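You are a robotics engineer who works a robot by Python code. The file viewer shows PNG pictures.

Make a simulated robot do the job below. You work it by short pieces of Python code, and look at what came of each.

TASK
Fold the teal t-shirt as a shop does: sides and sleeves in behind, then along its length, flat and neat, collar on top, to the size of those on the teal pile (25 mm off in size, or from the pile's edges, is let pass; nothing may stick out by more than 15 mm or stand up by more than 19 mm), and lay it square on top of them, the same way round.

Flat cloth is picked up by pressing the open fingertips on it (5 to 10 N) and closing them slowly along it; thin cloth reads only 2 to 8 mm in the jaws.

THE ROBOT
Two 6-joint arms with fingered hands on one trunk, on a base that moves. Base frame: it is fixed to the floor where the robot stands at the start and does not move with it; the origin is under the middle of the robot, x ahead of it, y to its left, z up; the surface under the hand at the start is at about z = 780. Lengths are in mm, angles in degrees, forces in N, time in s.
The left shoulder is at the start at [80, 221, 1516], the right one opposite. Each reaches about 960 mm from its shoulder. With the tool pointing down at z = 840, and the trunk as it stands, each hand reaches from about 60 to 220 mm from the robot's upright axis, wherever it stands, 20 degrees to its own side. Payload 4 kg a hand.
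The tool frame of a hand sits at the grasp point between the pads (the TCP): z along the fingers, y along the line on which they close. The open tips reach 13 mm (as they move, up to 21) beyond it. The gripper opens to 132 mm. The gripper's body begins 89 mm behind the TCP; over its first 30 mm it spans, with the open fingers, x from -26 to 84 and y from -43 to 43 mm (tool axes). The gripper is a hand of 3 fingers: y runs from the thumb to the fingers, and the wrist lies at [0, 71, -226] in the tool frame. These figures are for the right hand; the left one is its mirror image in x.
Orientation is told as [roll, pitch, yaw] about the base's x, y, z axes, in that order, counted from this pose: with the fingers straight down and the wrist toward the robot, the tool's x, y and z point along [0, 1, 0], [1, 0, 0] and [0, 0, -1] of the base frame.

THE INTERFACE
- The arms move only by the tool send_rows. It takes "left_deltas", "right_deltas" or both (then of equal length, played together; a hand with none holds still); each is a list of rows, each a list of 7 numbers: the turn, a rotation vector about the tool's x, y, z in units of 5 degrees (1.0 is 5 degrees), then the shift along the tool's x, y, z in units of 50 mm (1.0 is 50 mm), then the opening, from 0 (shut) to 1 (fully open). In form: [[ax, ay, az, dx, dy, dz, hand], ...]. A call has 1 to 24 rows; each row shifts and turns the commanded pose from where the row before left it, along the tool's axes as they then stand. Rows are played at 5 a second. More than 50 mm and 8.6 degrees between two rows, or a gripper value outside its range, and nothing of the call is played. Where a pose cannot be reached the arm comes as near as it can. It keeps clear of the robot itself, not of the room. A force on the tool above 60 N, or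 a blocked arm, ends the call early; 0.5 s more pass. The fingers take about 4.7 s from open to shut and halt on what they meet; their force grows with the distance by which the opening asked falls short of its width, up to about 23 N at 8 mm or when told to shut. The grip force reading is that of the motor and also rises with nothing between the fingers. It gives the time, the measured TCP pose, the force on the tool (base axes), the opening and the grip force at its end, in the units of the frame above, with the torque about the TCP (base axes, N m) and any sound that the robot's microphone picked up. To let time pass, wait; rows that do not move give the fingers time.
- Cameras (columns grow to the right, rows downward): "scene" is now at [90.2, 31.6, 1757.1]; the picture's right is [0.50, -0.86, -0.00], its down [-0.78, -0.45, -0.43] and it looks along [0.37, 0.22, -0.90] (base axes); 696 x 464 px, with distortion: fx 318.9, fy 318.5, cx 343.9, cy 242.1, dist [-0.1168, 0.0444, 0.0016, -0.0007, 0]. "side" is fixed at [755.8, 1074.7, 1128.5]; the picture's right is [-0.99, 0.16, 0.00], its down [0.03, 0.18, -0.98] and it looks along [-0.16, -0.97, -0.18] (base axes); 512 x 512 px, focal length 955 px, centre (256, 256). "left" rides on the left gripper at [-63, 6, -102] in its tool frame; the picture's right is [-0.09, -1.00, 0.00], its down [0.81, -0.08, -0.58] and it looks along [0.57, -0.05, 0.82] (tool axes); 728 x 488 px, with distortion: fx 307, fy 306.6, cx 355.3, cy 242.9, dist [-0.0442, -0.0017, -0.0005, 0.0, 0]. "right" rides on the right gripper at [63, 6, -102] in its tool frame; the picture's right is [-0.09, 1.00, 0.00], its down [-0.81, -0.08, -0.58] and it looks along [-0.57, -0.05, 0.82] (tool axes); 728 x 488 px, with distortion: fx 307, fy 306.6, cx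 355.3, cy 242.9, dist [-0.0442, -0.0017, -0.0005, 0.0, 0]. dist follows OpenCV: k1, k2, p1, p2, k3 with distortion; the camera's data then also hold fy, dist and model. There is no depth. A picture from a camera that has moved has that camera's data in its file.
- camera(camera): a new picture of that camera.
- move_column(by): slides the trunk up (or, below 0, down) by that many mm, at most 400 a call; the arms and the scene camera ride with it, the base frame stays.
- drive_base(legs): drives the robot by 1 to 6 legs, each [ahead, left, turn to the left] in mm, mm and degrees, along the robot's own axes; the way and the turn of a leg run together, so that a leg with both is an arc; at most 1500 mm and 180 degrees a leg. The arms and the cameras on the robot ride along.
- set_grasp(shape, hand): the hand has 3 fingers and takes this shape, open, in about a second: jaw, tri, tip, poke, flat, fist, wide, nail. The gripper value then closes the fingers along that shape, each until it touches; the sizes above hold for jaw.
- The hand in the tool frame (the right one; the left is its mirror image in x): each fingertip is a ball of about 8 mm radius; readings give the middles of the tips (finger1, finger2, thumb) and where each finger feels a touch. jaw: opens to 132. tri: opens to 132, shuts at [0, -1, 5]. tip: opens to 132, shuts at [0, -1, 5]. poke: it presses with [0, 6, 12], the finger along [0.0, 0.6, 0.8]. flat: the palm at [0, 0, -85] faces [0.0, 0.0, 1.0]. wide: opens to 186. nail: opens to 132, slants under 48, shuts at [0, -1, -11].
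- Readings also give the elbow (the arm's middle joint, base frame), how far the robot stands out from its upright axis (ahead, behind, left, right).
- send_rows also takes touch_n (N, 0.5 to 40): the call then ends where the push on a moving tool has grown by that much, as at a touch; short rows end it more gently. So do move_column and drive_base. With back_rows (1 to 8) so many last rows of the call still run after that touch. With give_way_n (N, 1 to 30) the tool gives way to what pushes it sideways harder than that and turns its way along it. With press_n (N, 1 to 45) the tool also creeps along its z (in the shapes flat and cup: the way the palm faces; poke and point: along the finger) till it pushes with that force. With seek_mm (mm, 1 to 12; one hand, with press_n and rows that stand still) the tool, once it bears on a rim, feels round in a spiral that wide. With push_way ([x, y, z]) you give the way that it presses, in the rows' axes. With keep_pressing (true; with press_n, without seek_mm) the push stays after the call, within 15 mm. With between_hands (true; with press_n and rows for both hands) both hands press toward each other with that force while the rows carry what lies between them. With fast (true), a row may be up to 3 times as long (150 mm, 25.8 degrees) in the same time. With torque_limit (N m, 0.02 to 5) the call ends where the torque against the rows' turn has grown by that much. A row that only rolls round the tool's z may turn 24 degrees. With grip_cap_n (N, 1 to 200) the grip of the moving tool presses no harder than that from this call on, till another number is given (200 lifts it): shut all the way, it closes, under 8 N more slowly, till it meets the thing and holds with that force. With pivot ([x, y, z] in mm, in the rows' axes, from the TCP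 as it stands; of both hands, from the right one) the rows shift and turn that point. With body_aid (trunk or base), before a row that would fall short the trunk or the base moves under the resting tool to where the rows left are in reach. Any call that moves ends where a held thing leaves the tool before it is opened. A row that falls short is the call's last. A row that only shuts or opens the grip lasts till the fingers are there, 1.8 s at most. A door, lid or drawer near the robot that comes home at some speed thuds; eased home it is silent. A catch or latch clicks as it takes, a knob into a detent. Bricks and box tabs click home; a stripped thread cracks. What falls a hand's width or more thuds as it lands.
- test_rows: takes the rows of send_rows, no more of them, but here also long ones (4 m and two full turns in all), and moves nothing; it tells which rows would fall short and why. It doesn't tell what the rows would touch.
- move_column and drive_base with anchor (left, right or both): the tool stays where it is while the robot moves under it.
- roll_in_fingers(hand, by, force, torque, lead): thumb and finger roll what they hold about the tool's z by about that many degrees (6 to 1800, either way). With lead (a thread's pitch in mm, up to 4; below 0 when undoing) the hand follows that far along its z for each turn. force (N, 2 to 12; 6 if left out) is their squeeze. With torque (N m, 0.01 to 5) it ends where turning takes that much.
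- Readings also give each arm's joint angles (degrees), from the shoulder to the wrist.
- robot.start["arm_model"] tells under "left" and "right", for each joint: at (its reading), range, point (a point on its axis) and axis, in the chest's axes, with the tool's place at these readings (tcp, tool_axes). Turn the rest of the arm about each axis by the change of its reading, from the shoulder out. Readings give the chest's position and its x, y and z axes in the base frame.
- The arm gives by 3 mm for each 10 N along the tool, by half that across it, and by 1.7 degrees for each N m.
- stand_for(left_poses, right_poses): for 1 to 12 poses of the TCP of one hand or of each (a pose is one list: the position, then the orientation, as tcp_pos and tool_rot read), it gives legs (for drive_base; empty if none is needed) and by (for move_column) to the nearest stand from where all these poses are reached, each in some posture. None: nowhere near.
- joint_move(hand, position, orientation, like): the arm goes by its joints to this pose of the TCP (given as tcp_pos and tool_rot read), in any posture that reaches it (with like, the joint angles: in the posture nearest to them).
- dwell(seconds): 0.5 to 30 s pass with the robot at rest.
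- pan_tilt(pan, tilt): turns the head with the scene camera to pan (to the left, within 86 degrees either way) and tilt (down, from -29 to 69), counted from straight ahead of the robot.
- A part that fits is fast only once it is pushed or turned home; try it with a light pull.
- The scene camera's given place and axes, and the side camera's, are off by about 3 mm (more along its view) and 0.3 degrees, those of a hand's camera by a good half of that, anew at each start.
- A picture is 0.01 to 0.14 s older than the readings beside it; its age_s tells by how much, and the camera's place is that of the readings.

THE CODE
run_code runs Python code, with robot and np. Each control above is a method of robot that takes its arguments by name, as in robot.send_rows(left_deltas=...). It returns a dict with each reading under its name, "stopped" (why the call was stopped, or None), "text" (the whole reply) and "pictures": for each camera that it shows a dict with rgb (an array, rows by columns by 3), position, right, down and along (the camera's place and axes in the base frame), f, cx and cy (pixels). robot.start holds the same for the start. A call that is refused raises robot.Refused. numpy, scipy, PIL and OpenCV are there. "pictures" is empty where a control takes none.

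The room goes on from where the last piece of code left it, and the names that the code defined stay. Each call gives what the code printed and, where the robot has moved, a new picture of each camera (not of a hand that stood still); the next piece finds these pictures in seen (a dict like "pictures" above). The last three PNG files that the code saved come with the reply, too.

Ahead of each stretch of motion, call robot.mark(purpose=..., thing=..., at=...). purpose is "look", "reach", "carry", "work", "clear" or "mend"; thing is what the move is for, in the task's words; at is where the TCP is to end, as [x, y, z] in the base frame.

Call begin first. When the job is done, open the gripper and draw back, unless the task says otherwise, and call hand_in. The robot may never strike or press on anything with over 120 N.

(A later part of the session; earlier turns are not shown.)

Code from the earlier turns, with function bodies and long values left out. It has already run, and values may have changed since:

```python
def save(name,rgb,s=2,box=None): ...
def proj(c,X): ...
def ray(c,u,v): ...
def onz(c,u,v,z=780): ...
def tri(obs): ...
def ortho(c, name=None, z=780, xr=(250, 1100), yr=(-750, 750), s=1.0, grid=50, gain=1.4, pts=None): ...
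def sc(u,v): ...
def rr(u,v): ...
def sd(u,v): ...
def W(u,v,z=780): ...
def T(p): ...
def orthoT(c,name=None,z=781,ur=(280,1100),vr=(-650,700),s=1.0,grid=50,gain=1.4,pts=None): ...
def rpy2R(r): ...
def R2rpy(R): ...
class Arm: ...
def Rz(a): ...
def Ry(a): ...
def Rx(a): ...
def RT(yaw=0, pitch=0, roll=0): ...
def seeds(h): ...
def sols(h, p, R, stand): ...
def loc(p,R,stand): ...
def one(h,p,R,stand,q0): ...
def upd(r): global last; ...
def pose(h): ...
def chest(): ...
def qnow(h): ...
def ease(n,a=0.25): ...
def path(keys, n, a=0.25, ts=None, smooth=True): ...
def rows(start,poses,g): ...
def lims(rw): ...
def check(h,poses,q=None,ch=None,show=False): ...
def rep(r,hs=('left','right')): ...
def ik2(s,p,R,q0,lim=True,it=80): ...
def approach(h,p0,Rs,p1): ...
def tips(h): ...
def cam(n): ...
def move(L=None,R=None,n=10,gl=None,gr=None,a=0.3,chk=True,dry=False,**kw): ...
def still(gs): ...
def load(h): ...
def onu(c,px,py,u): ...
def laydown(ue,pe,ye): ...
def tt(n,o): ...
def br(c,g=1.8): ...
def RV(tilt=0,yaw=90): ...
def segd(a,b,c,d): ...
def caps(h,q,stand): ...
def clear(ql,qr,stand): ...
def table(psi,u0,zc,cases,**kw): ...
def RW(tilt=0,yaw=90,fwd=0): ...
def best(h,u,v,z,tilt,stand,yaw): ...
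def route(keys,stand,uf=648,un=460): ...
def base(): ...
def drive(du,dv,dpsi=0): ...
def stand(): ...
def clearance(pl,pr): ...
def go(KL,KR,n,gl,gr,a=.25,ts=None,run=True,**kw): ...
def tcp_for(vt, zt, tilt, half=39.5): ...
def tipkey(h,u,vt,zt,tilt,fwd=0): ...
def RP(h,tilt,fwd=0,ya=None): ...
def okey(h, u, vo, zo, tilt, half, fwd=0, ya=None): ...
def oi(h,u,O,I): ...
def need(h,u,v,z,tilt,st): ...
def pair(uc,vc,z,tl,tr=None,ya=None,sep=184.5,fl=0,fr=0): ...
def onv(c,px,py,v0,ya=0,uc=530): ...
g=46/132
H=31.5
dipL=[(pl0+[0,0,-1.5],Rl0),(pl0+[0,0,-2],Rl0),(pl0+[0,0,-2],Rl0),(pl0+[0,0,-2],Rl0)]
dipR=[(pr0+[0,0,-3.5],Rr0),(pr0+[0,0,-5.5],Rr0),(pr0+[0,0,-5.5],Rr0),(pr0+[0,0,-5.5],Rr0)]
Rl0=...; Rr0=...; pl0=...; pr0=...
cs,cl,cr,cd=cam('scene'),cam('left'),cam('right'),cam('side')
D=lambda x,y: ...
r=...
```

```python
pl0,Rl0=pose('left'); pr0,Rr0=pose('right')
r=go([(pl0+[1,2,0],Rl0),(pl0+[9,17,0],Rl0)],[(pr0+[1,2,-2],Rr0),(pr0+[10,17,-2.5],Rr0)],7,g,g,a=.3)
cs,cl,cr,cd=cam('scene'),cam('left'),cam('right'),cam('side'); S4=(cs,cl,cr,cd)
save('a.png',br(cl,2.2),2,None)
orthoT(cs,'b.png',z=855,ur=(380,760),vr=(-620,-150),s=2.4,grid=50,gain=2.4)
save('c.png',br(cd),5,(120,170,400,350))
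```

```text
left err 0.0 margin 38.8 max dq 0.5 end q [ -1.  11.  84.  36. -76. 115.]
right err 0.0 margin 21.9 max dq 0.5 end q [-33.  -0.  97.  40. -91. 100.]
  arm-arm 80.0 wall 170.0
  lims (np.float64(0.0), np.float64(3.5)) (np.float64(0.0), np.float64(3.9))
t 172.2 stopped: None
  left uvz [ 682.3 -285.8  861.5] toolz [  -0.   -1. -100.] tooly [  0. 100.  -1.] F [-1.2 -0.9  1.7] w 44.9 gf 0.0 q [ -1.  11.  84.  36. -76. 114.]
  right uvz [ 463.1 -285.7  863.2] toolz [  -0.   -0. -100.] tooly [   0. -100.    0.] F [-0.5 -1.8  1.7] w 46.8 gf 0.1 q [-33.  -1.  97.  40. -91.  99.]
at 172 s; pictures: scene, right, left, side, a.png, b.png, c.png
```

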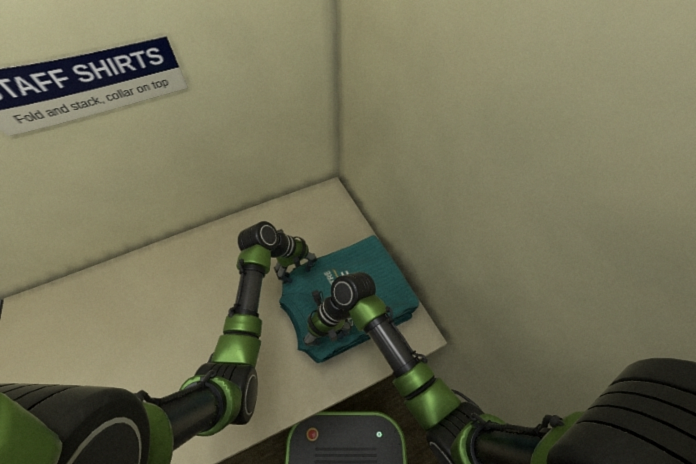

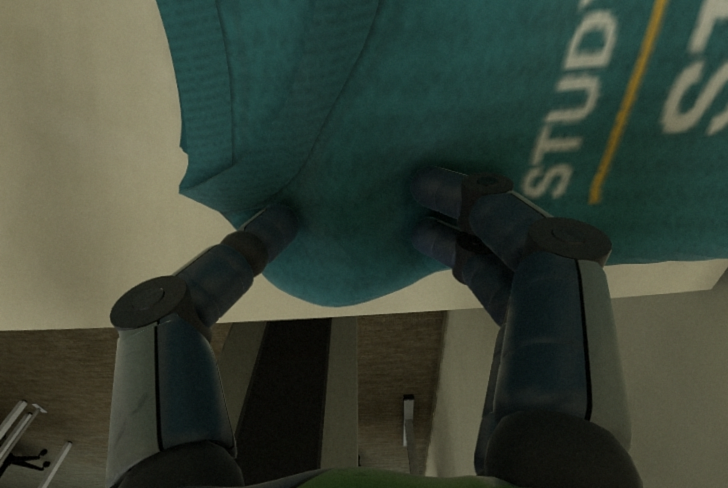

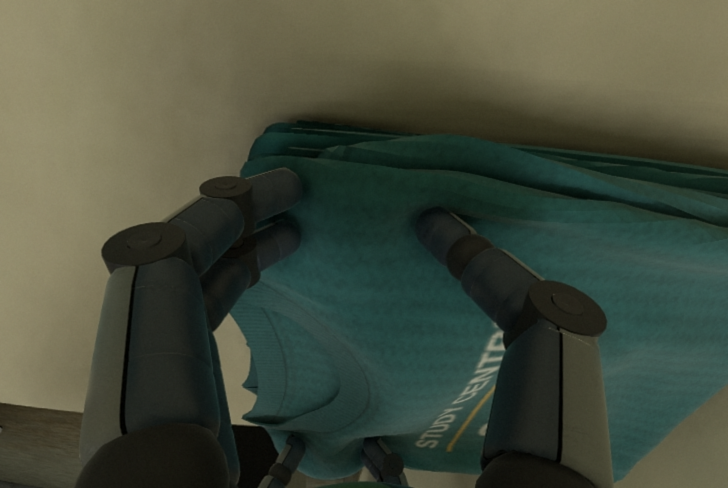

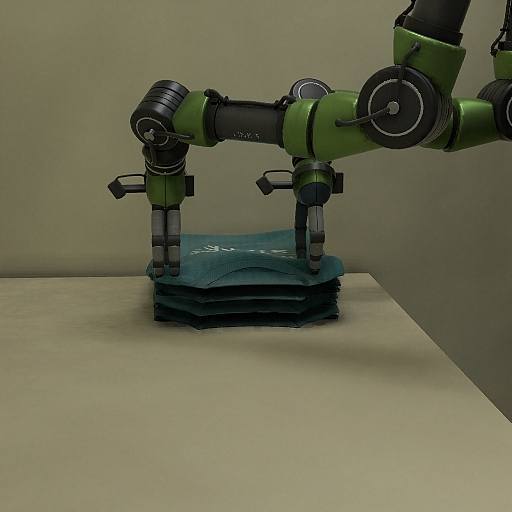

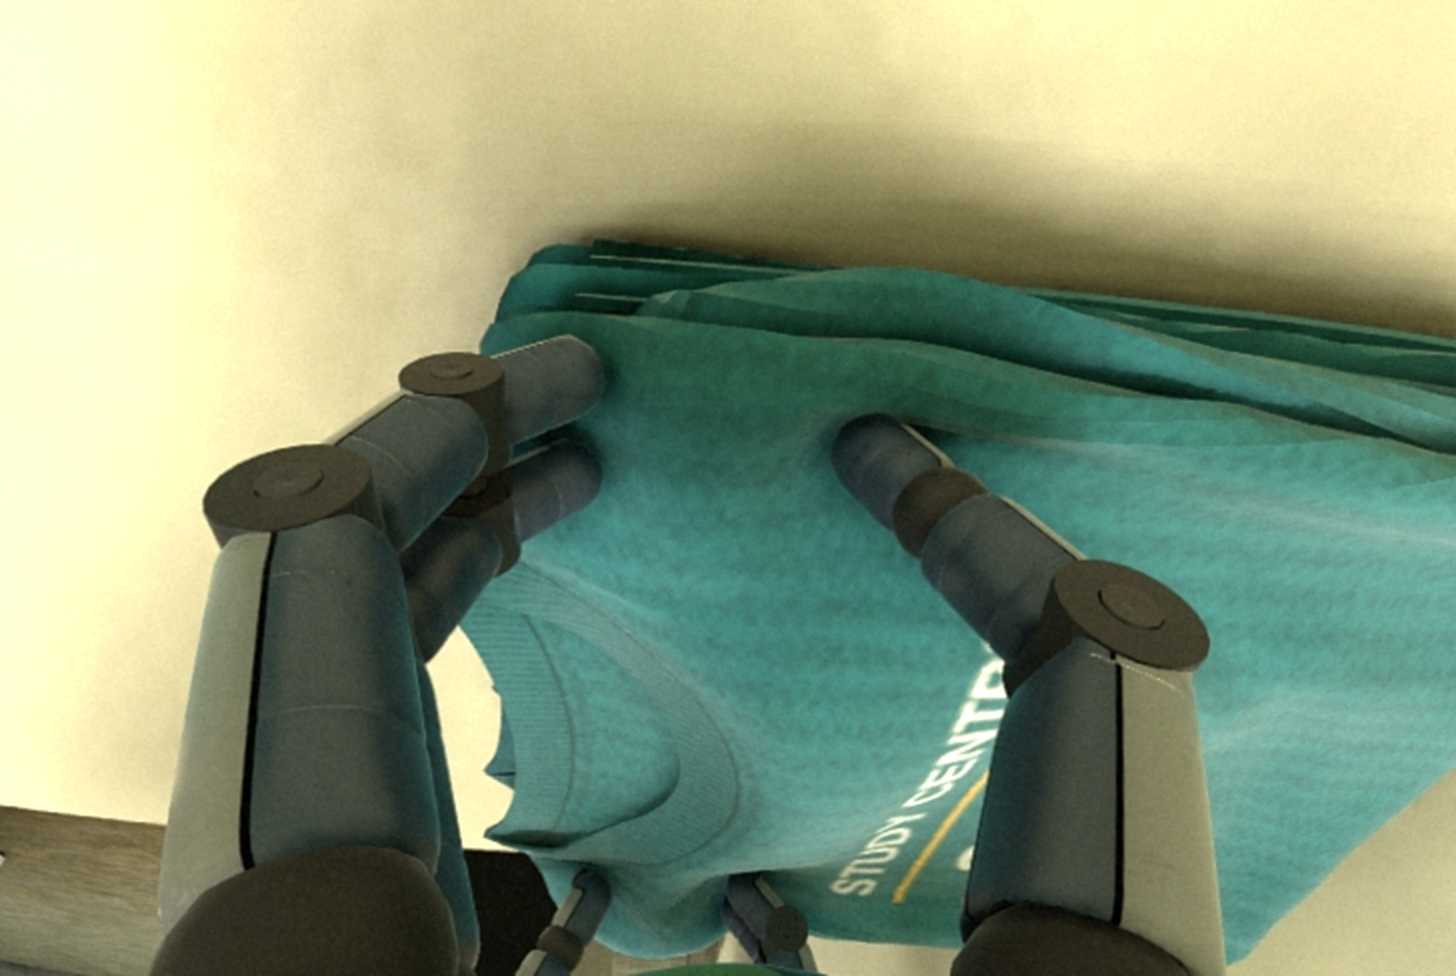

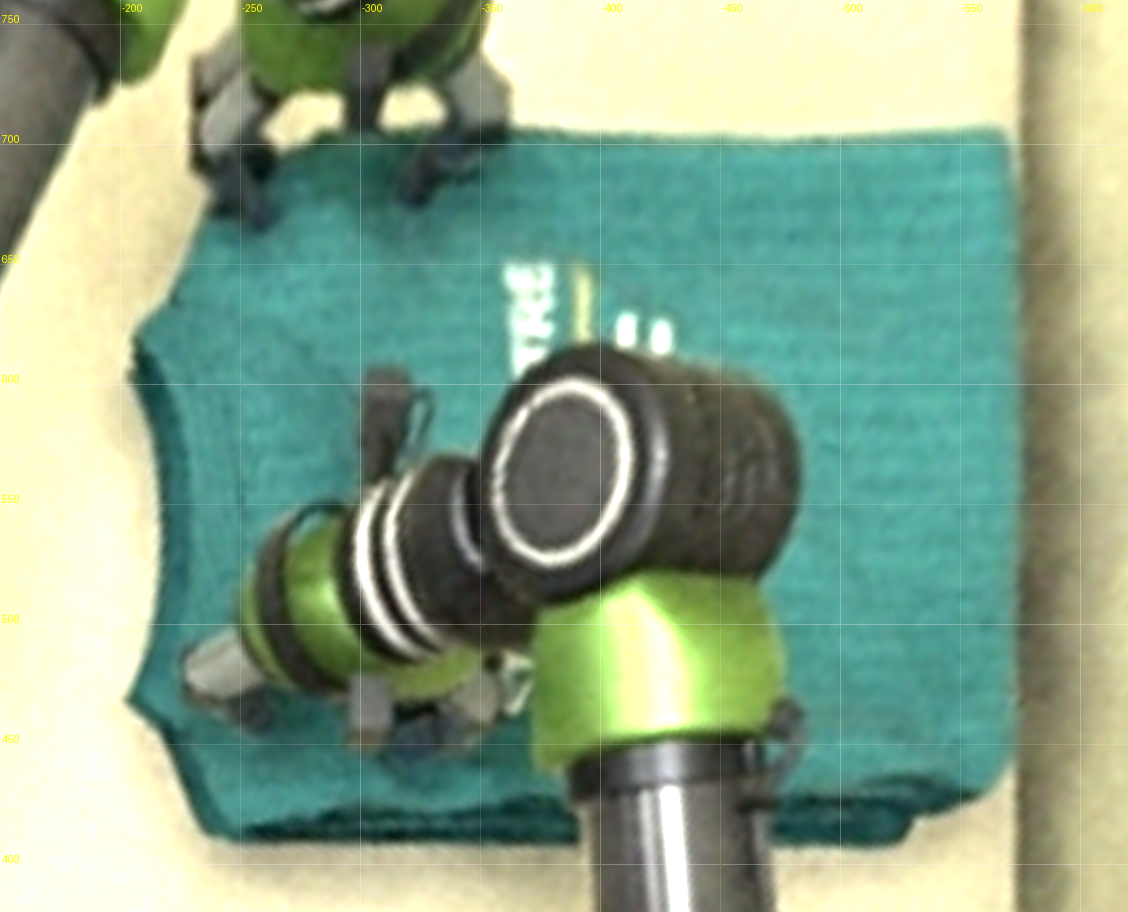

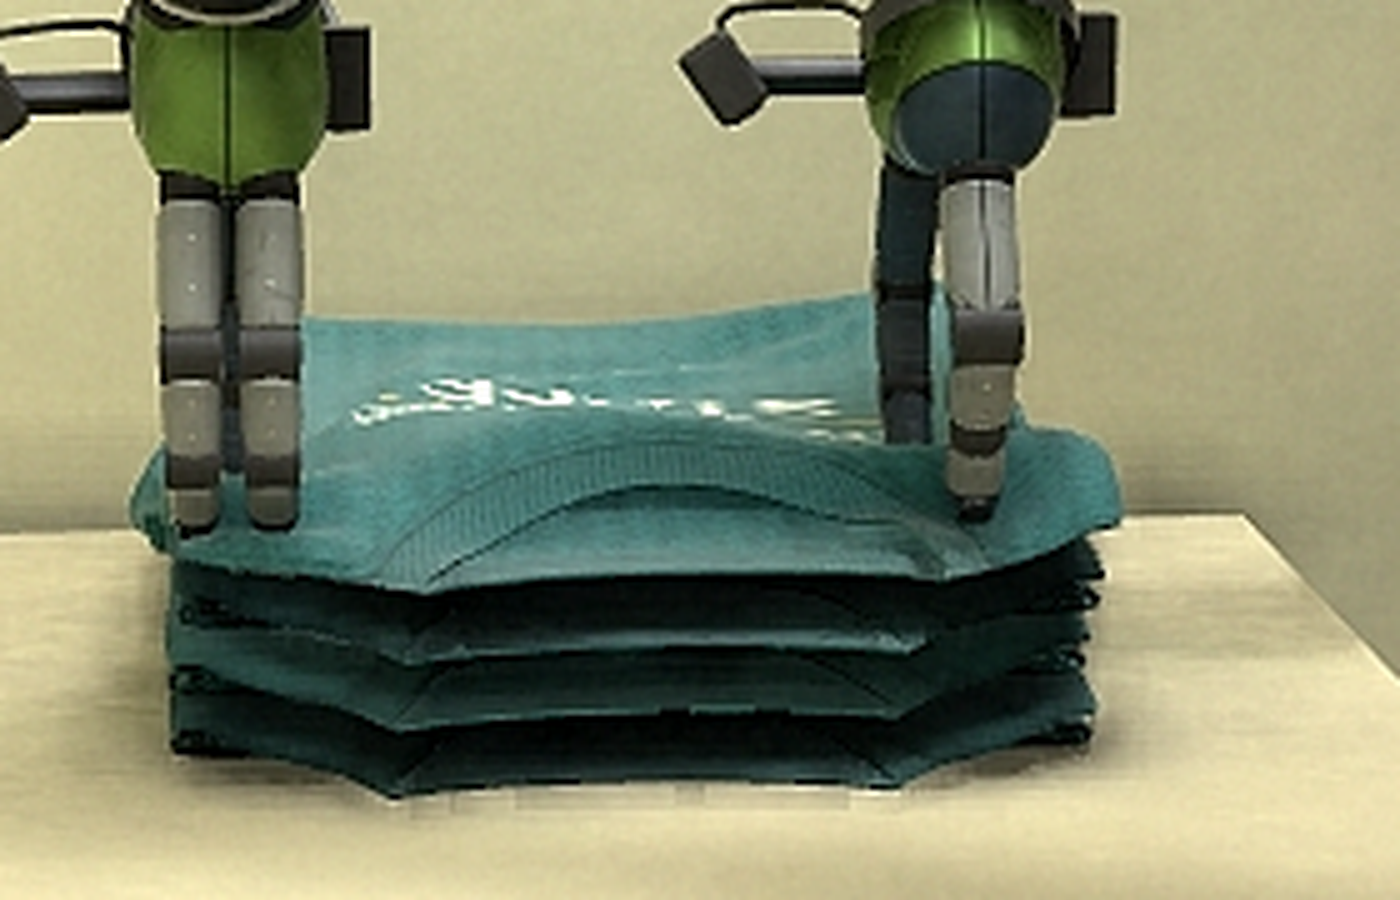

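```python
robot.mark(purpose="reach",thing="teal t-shirt",at=[float(x) for x in W(742,-318,852)])
pl0,Rl0=pose('left'); pr0,Rr0=pose('right')
KL=[(pl0+[1,0,24],Rl0),((722,-305,893),RW(0,80)),((742,-318,872),RW(0,73)),((743,-318,852),RW(0,72))]
KR=[(pr0+[0,-2,28],Rr0),((458,-380,912),RW(-6,-90)),((452,-480,918),RW(-16,-90)),((450,-520,912),RW(-22,-90))]
n=13
gl=np.r_[[g]*4,np.linspace(g,20/132,n-4)]
r=go(KL,KR,n,gl,g,ts=np.array([0,.2,.55,.82,1]))
cs,cl,cr,cd=cam('scene'),cam('left'),cam('right'),cam('side'); S5=(cs,cl,cr,cd)
save('a.png',br(cl,2.2),2,None)
orthoT(cs,'b.png',z=855,ur=(380,760),vr=(-620,-150),s=2.4,grid=50,gain=2.4)
save('c.png',br(cd),5,(120,170,400,350))
```

```text
left err 0.0 margin 31.1 max dq 5.0 end q [ -1.  27.  58.  40. -81.  94.]
right err 0.0 margin 3.2 max dq 4.1 end q [ -11.    0.  107.   19. -111.   80.]
  arm-arm 79.0 wall 55.0
  lims (np.float64(2.6), np.float64(15.1)) (np.float64(3.5), np.float64(38.1))
t 176.0 stopped: None
  left uvz [ 743.2 -317.1  851.1] toolz [   1.    0. -100.] tooly [30. 95.  0.] F [-0.3  0.1 -0.4] w 19.9 gf 0.1 q [ -1.  26.  59.  40. -80.  94.]
  right uvz [ 450.1 -519.9  911.1] toolz [  0. -37. -93.] tooly [ -0. -93.  37.] F [-0.2  0.5  0.2] w 46.3 gf 0.1 q [ -11.   -0.  107.   19. -110.   80.]
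at 176 s; pictures: scene, right, left, side, a.png, b.png, c.png
```

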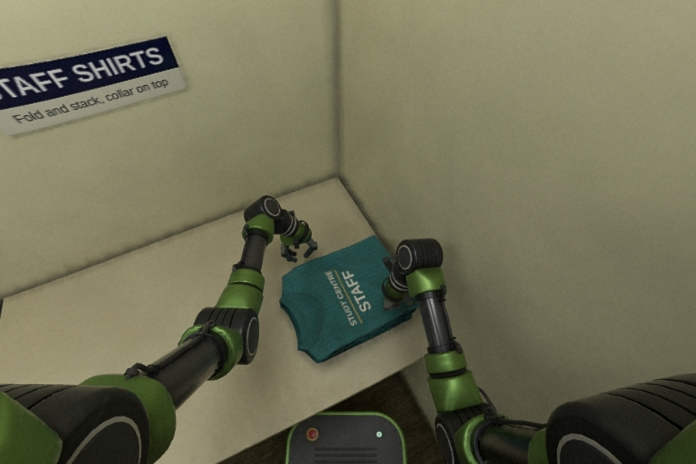

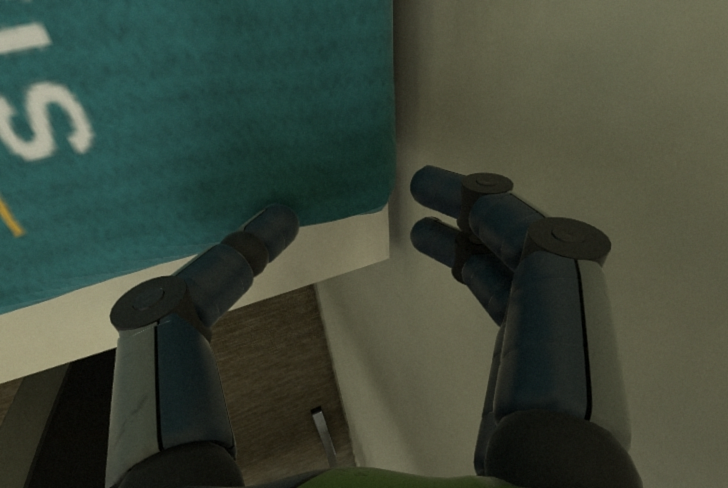

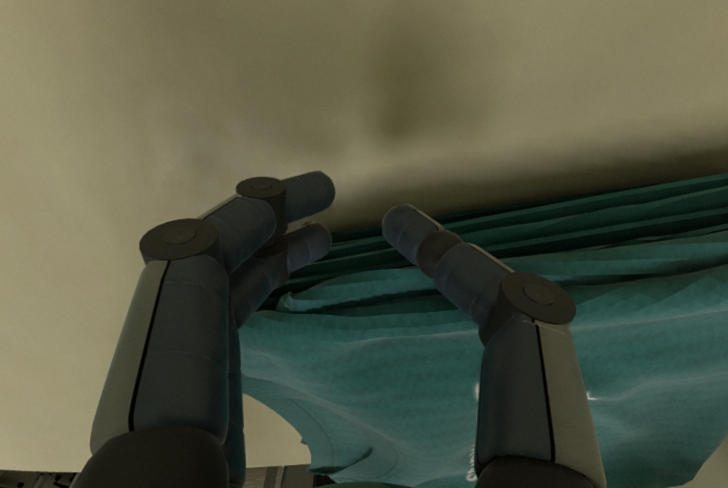

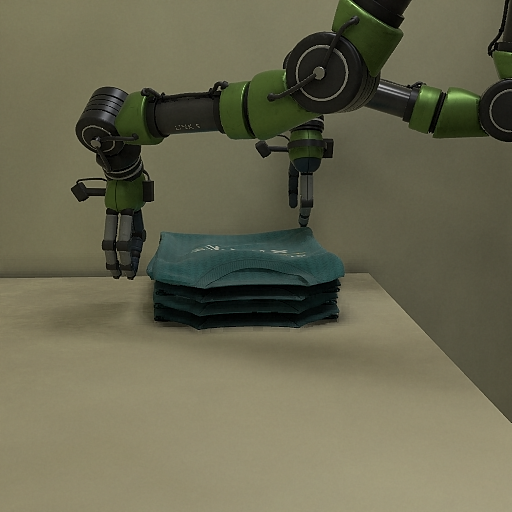

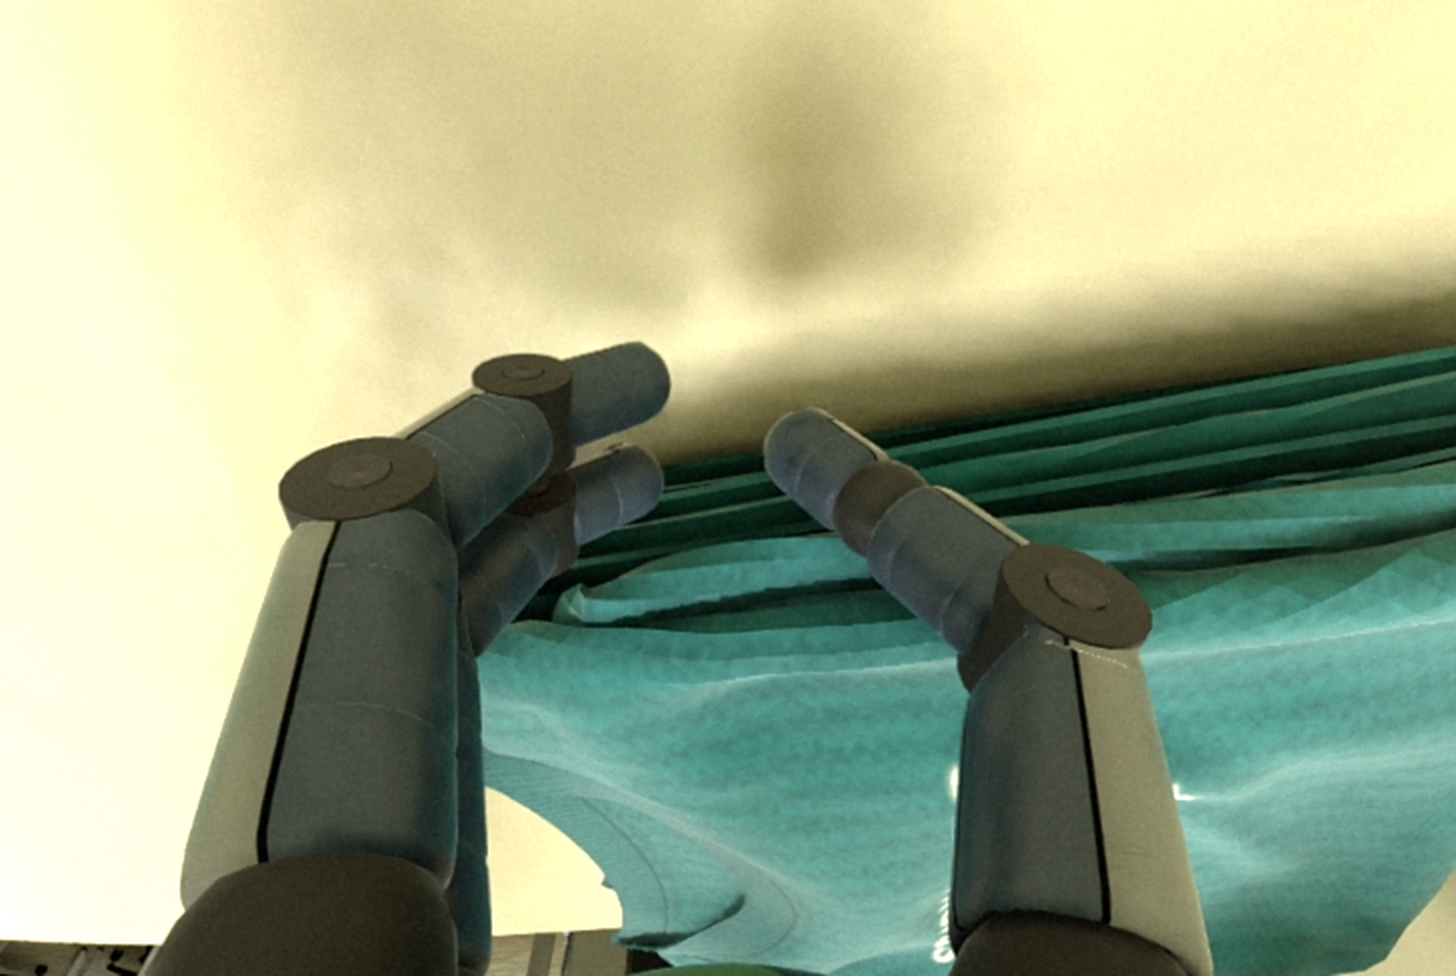

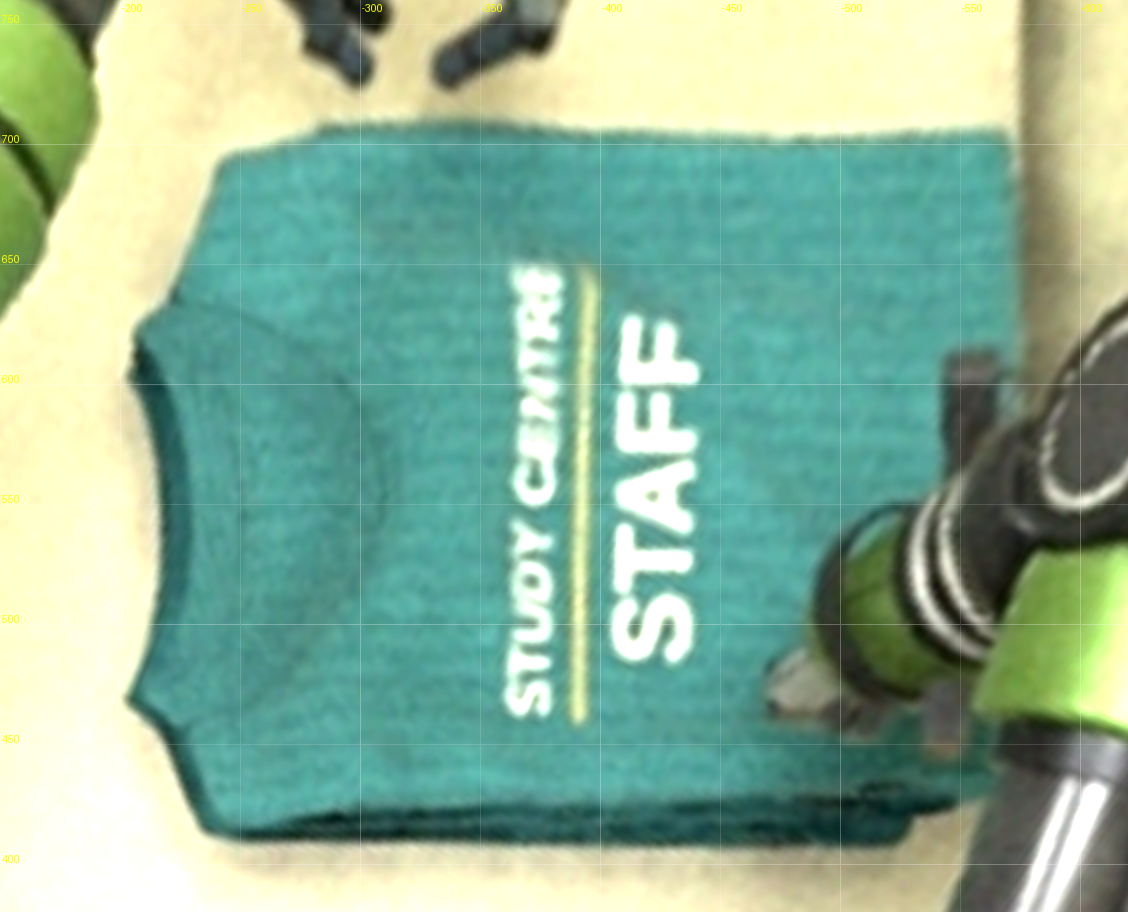

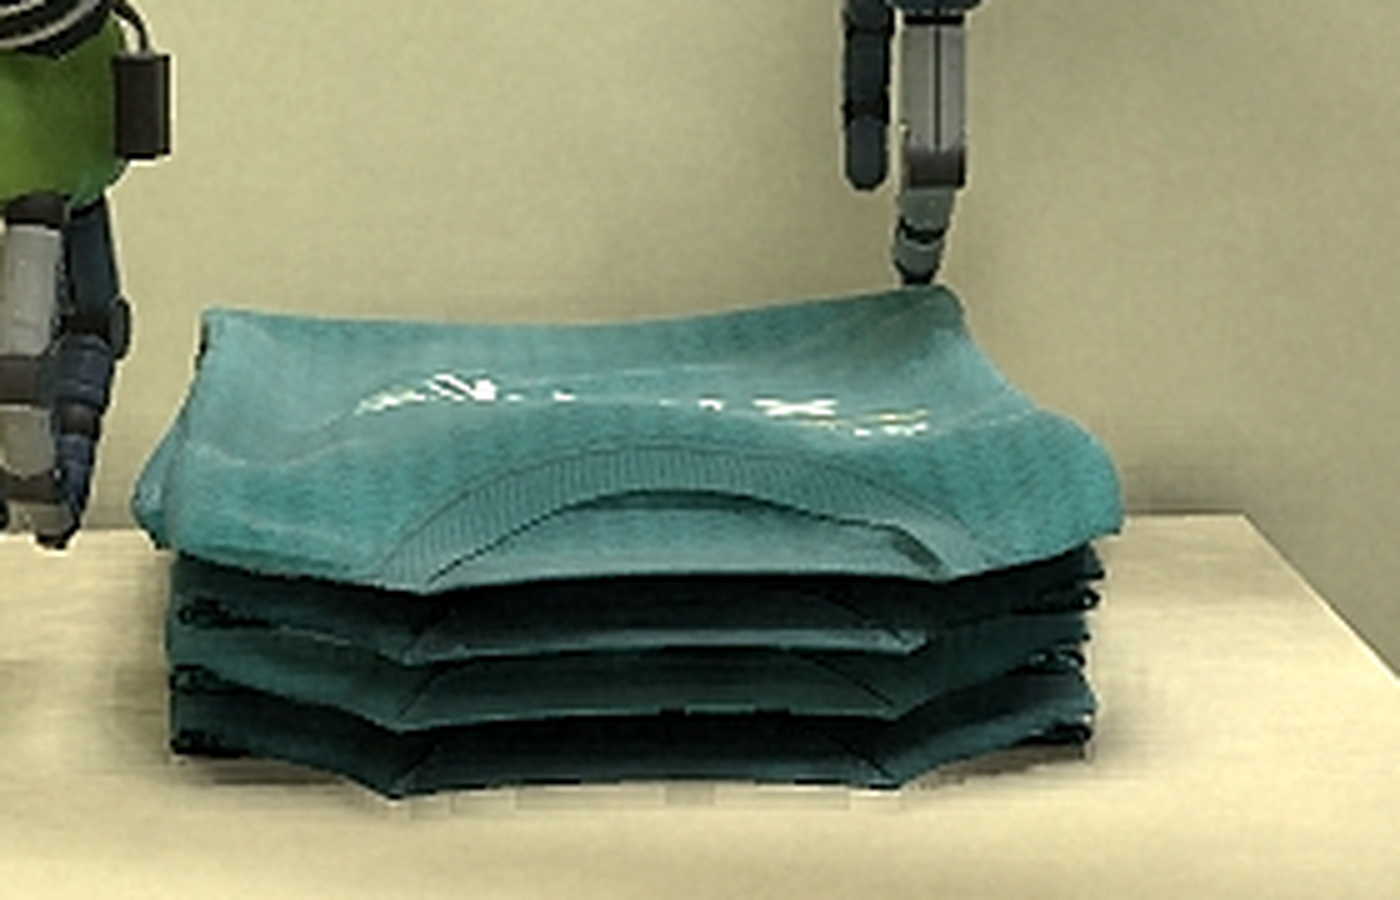

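```python
robot.mark(purpose="work",thing="teal t-shirt",at=[float(x) for x in W(711,-320,851)])
pl0,Rl0=pose('left')
KL=[((732,-319,851),Rl0),((720,-320,851),Rl0),((712,-320,851),Rl0),((711,-320,851),Rl0)]
KR=[okey('right',446,-517,874,-26,H,0,0),okey('right',444,-532,866,-28,H,0,0),okey('right',443,-543,861,-28,H,0,0),okey('right',443,-544,856,-28,H,0,0)]
r=go(KL,KR,10,20/132,g,ts=np.array([0,.3,.55,.8,1]))
cs,cl,cr,cd=cam('scene'),cam('left'),cam('right'),cam('side'); S6=(cs,cl,cr,cd)
save('a.png',br(cl,2.2),2,None)
orthoT(cs,'b.png',z=855,ur=(380,760),vr=(-620,-150),s=2.4,grid=50,gain=2.4)
save('c.png',br(cd),5,(120,170,400,350))
```

```text
left err 0.0 margin 33.7 max dq 1.5 end q [ -3.  21.  67.  39. -81.  98.]
right err 0.0 margin 5.1 max dq 1.8 end q [  -7.   -1.  101.   12. -104.   73.]
  arm-arm 212.0 wall 30.0
  lims (np.float64(0.0), np.float64(6.2)) (np.float64(1.6), np.float64(11.6))
t 178.5 stopped: None
  left uvz [ 711.  -319.4  851. ] toolz [   1.    0. -100.] tooly [30. 95.  0.] F [ 0.4 -0.2  0.1] w 19.2 gf 0.0 q [ -3.  21.  67.  39. -81.  98.]
  right uvz [ 442.9 -568.7  876. ] toolz [ -0. -46. -89.] tooly [ -0. -89.  46.] F [0.1 2.4 3.9] w 45.1 gf 0.2 q [  -7.   -1.  101.   12. -104.   73.]
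at 179 s; pictures: scene, right, left, side, a.png, b.png, c.png
```

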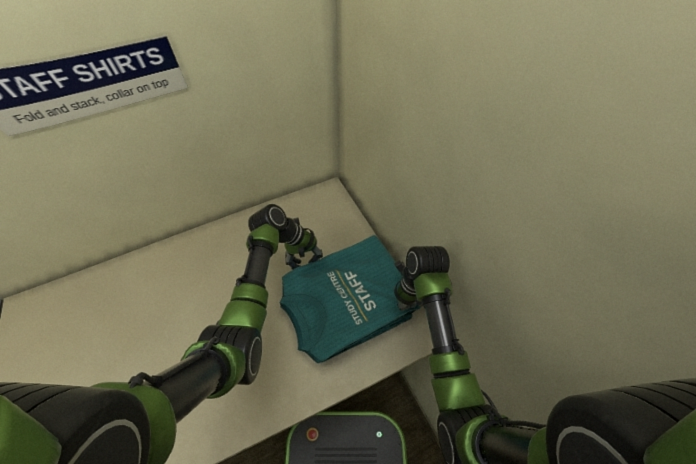

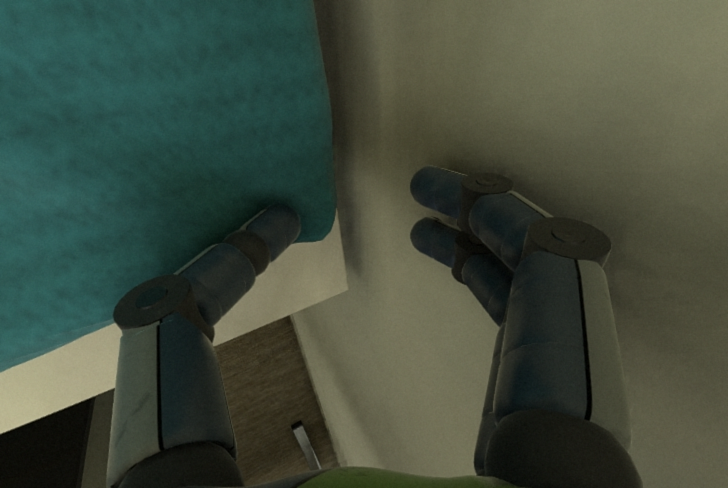

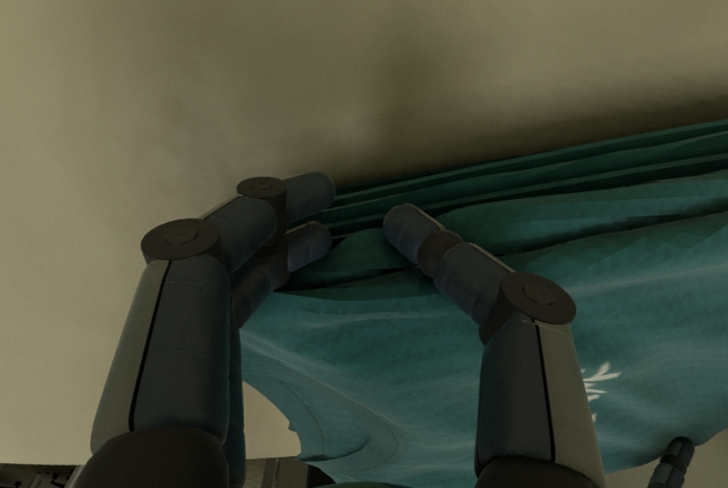

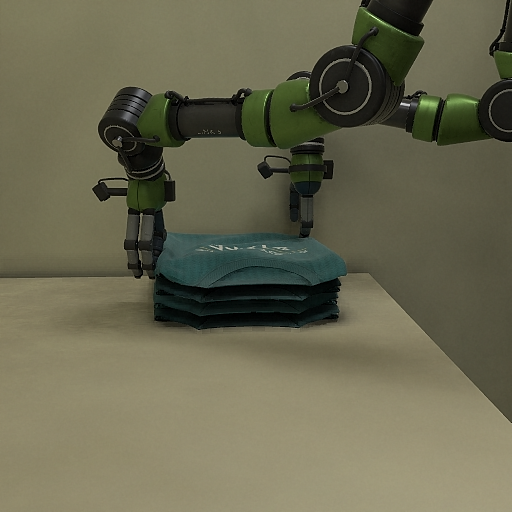

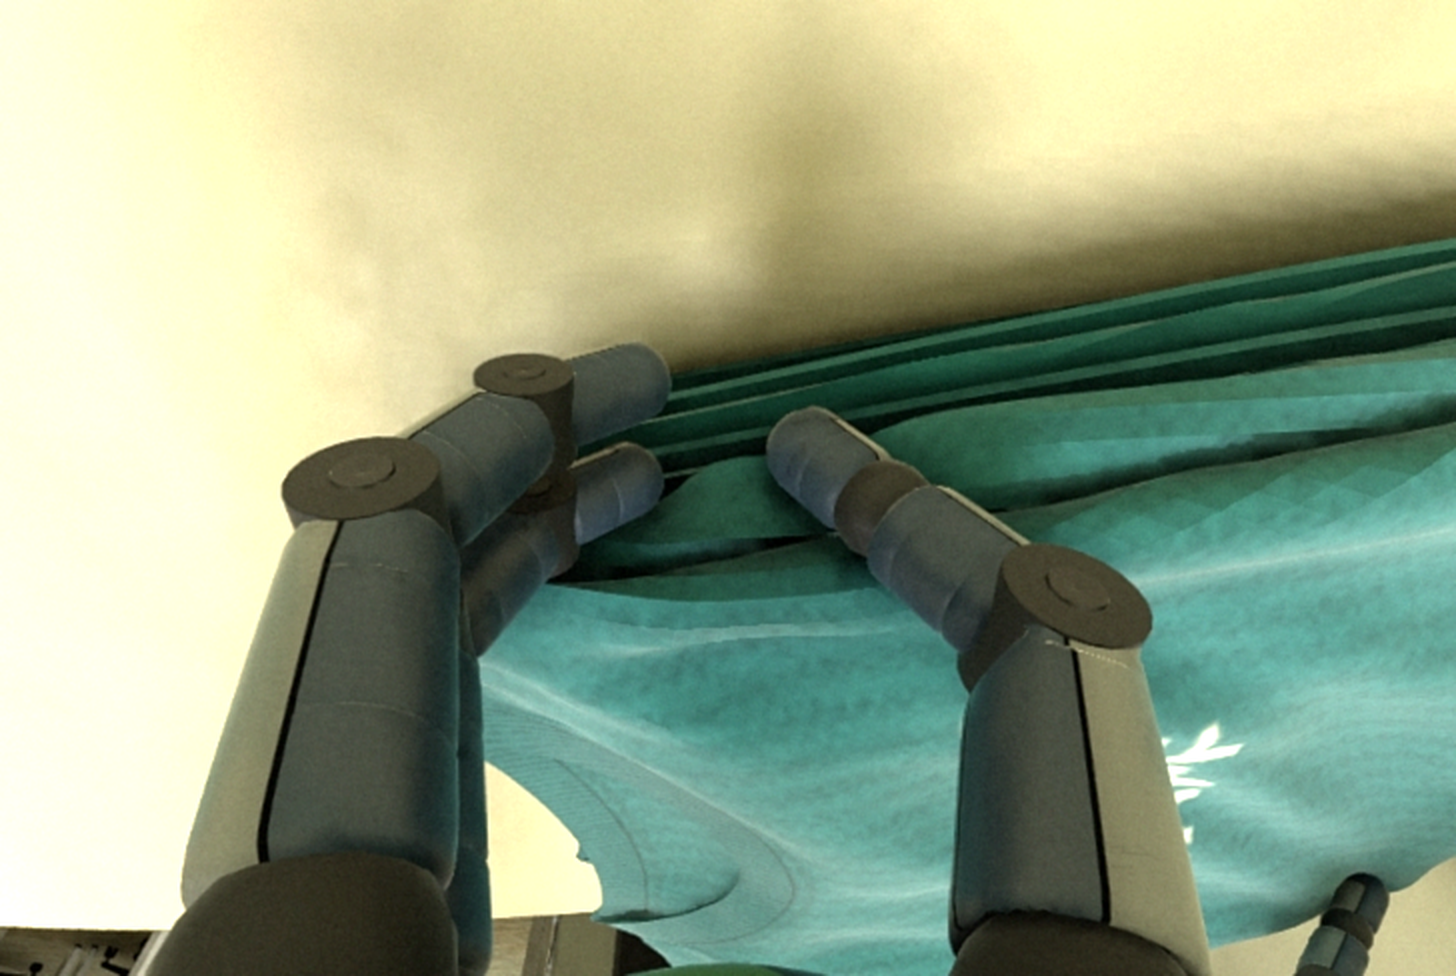

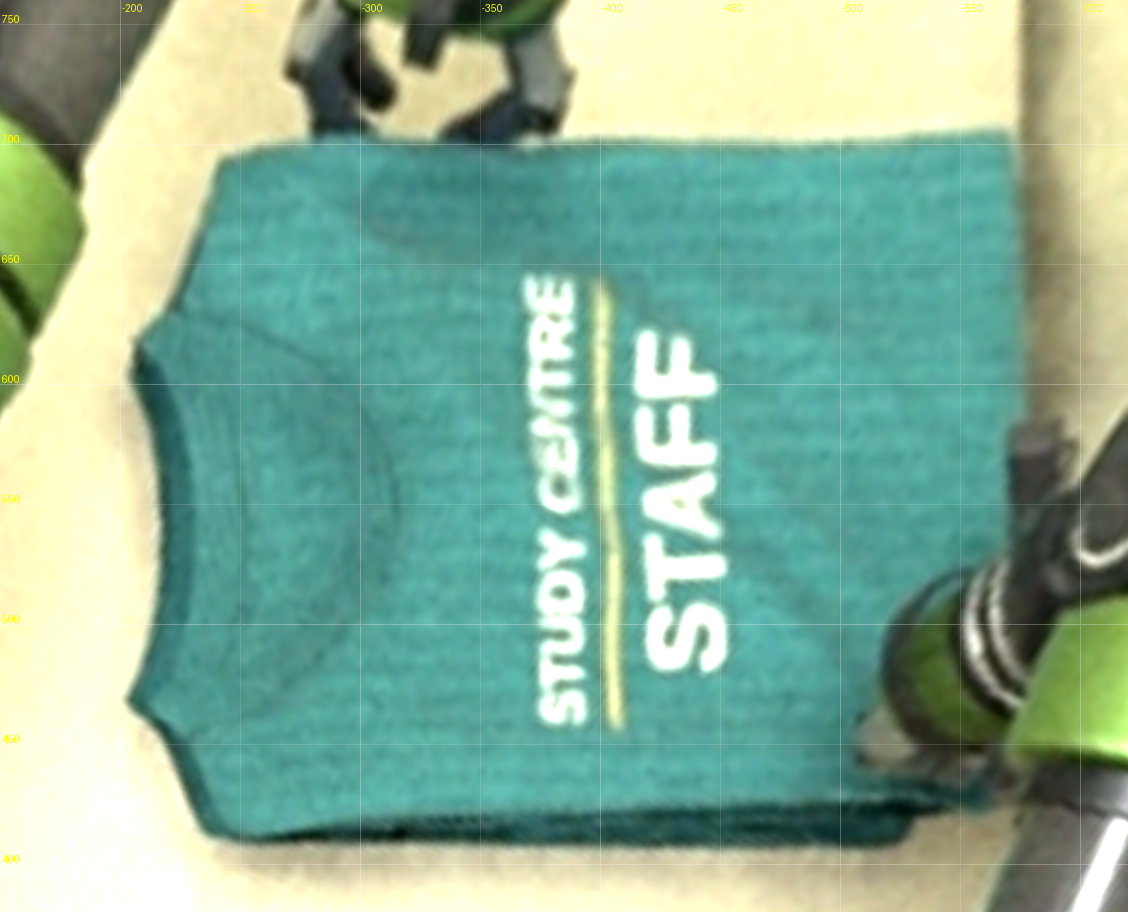

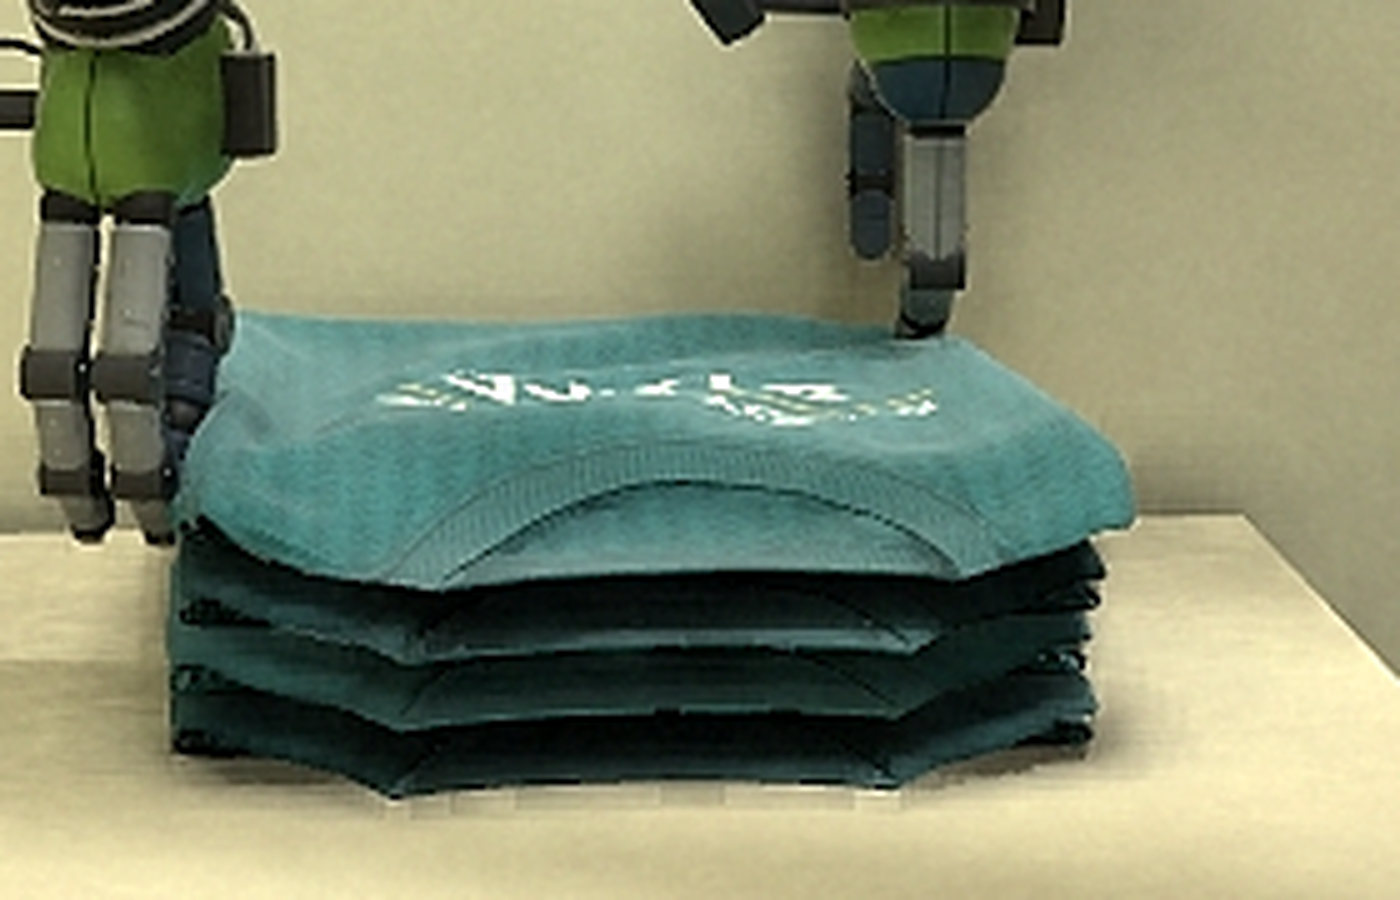

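```python
robot.mark(purpose="clear",thing="teal t-shirt",at=[float(x) for x in W(722,-400,935)])
pl0,Rl0=pose('left'); pr0,Rr0=pose('right')
KL=[(pl0+[14,0,4],Rl0),((730,-345,895),RW(0,80)),((715,-420,930),RW(0,90))]
KR=[(pr0+[0,3,16],Rr0),((438,-545,915),RW(-22,-90,4)),((425,-490,935),RW(-10,-90,14))]
n=9
r=go(KL,KR,n,np.linspace(20/132,62/132,n),np.r_[[g]*4,np.linspace(g,62/132,n-4)],ts=np.array([0,.25,.6,1]))
cs,cl,cr,cd=cam('scene'),cam('left'),cam('right'),cam('side'); S7=(cs,cl,cr,cd)
save('a.png',br(cl,2.2),2,None)
orthoT(cs,'b.png',z=855,ur=(380,760),vr=(-620,-150),s=2.4,grid=50,gain=2.4)
save('c.png',br(cd),6,(130,205,365,340))
```

```text
left err 0.0 margin 33.8 max dq 5.9 end q [-12.  28.  70.  32. -73. 126.]
right err 0.0 margin 4.9 max dq 5.2 end q [  -3.  -10.  119.   34. -108.   72.]
  arm-arm 184.0 wall 28.0
  lims (np.float64(3.4), np.float64(27.9)) (np.float64(5.3), np.float64(19.8))
t 181.4 stopped: None
  left uvz [ 714.7 -421.1  929.5] toolz [  -1.    0. -100.] tooly [  0. 100.   0.] F [ 0.3  0.5 -0.3] w 61.2 gf 0.0 q [-12.  28.  70.  32. -73. 126.]
  right uvz [ 424.2 -491.4  933.2] toolz [ 24. -17. -96.] tooly [  0. -98.  18.] F [0.2 0.1 1.3] w 61.7 gf 0.0 q [  -3.  -10.  119.   34. -108.   71.]
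at 181 s; pictures: scene, right, left, side, a.png, b.png, c.png
```

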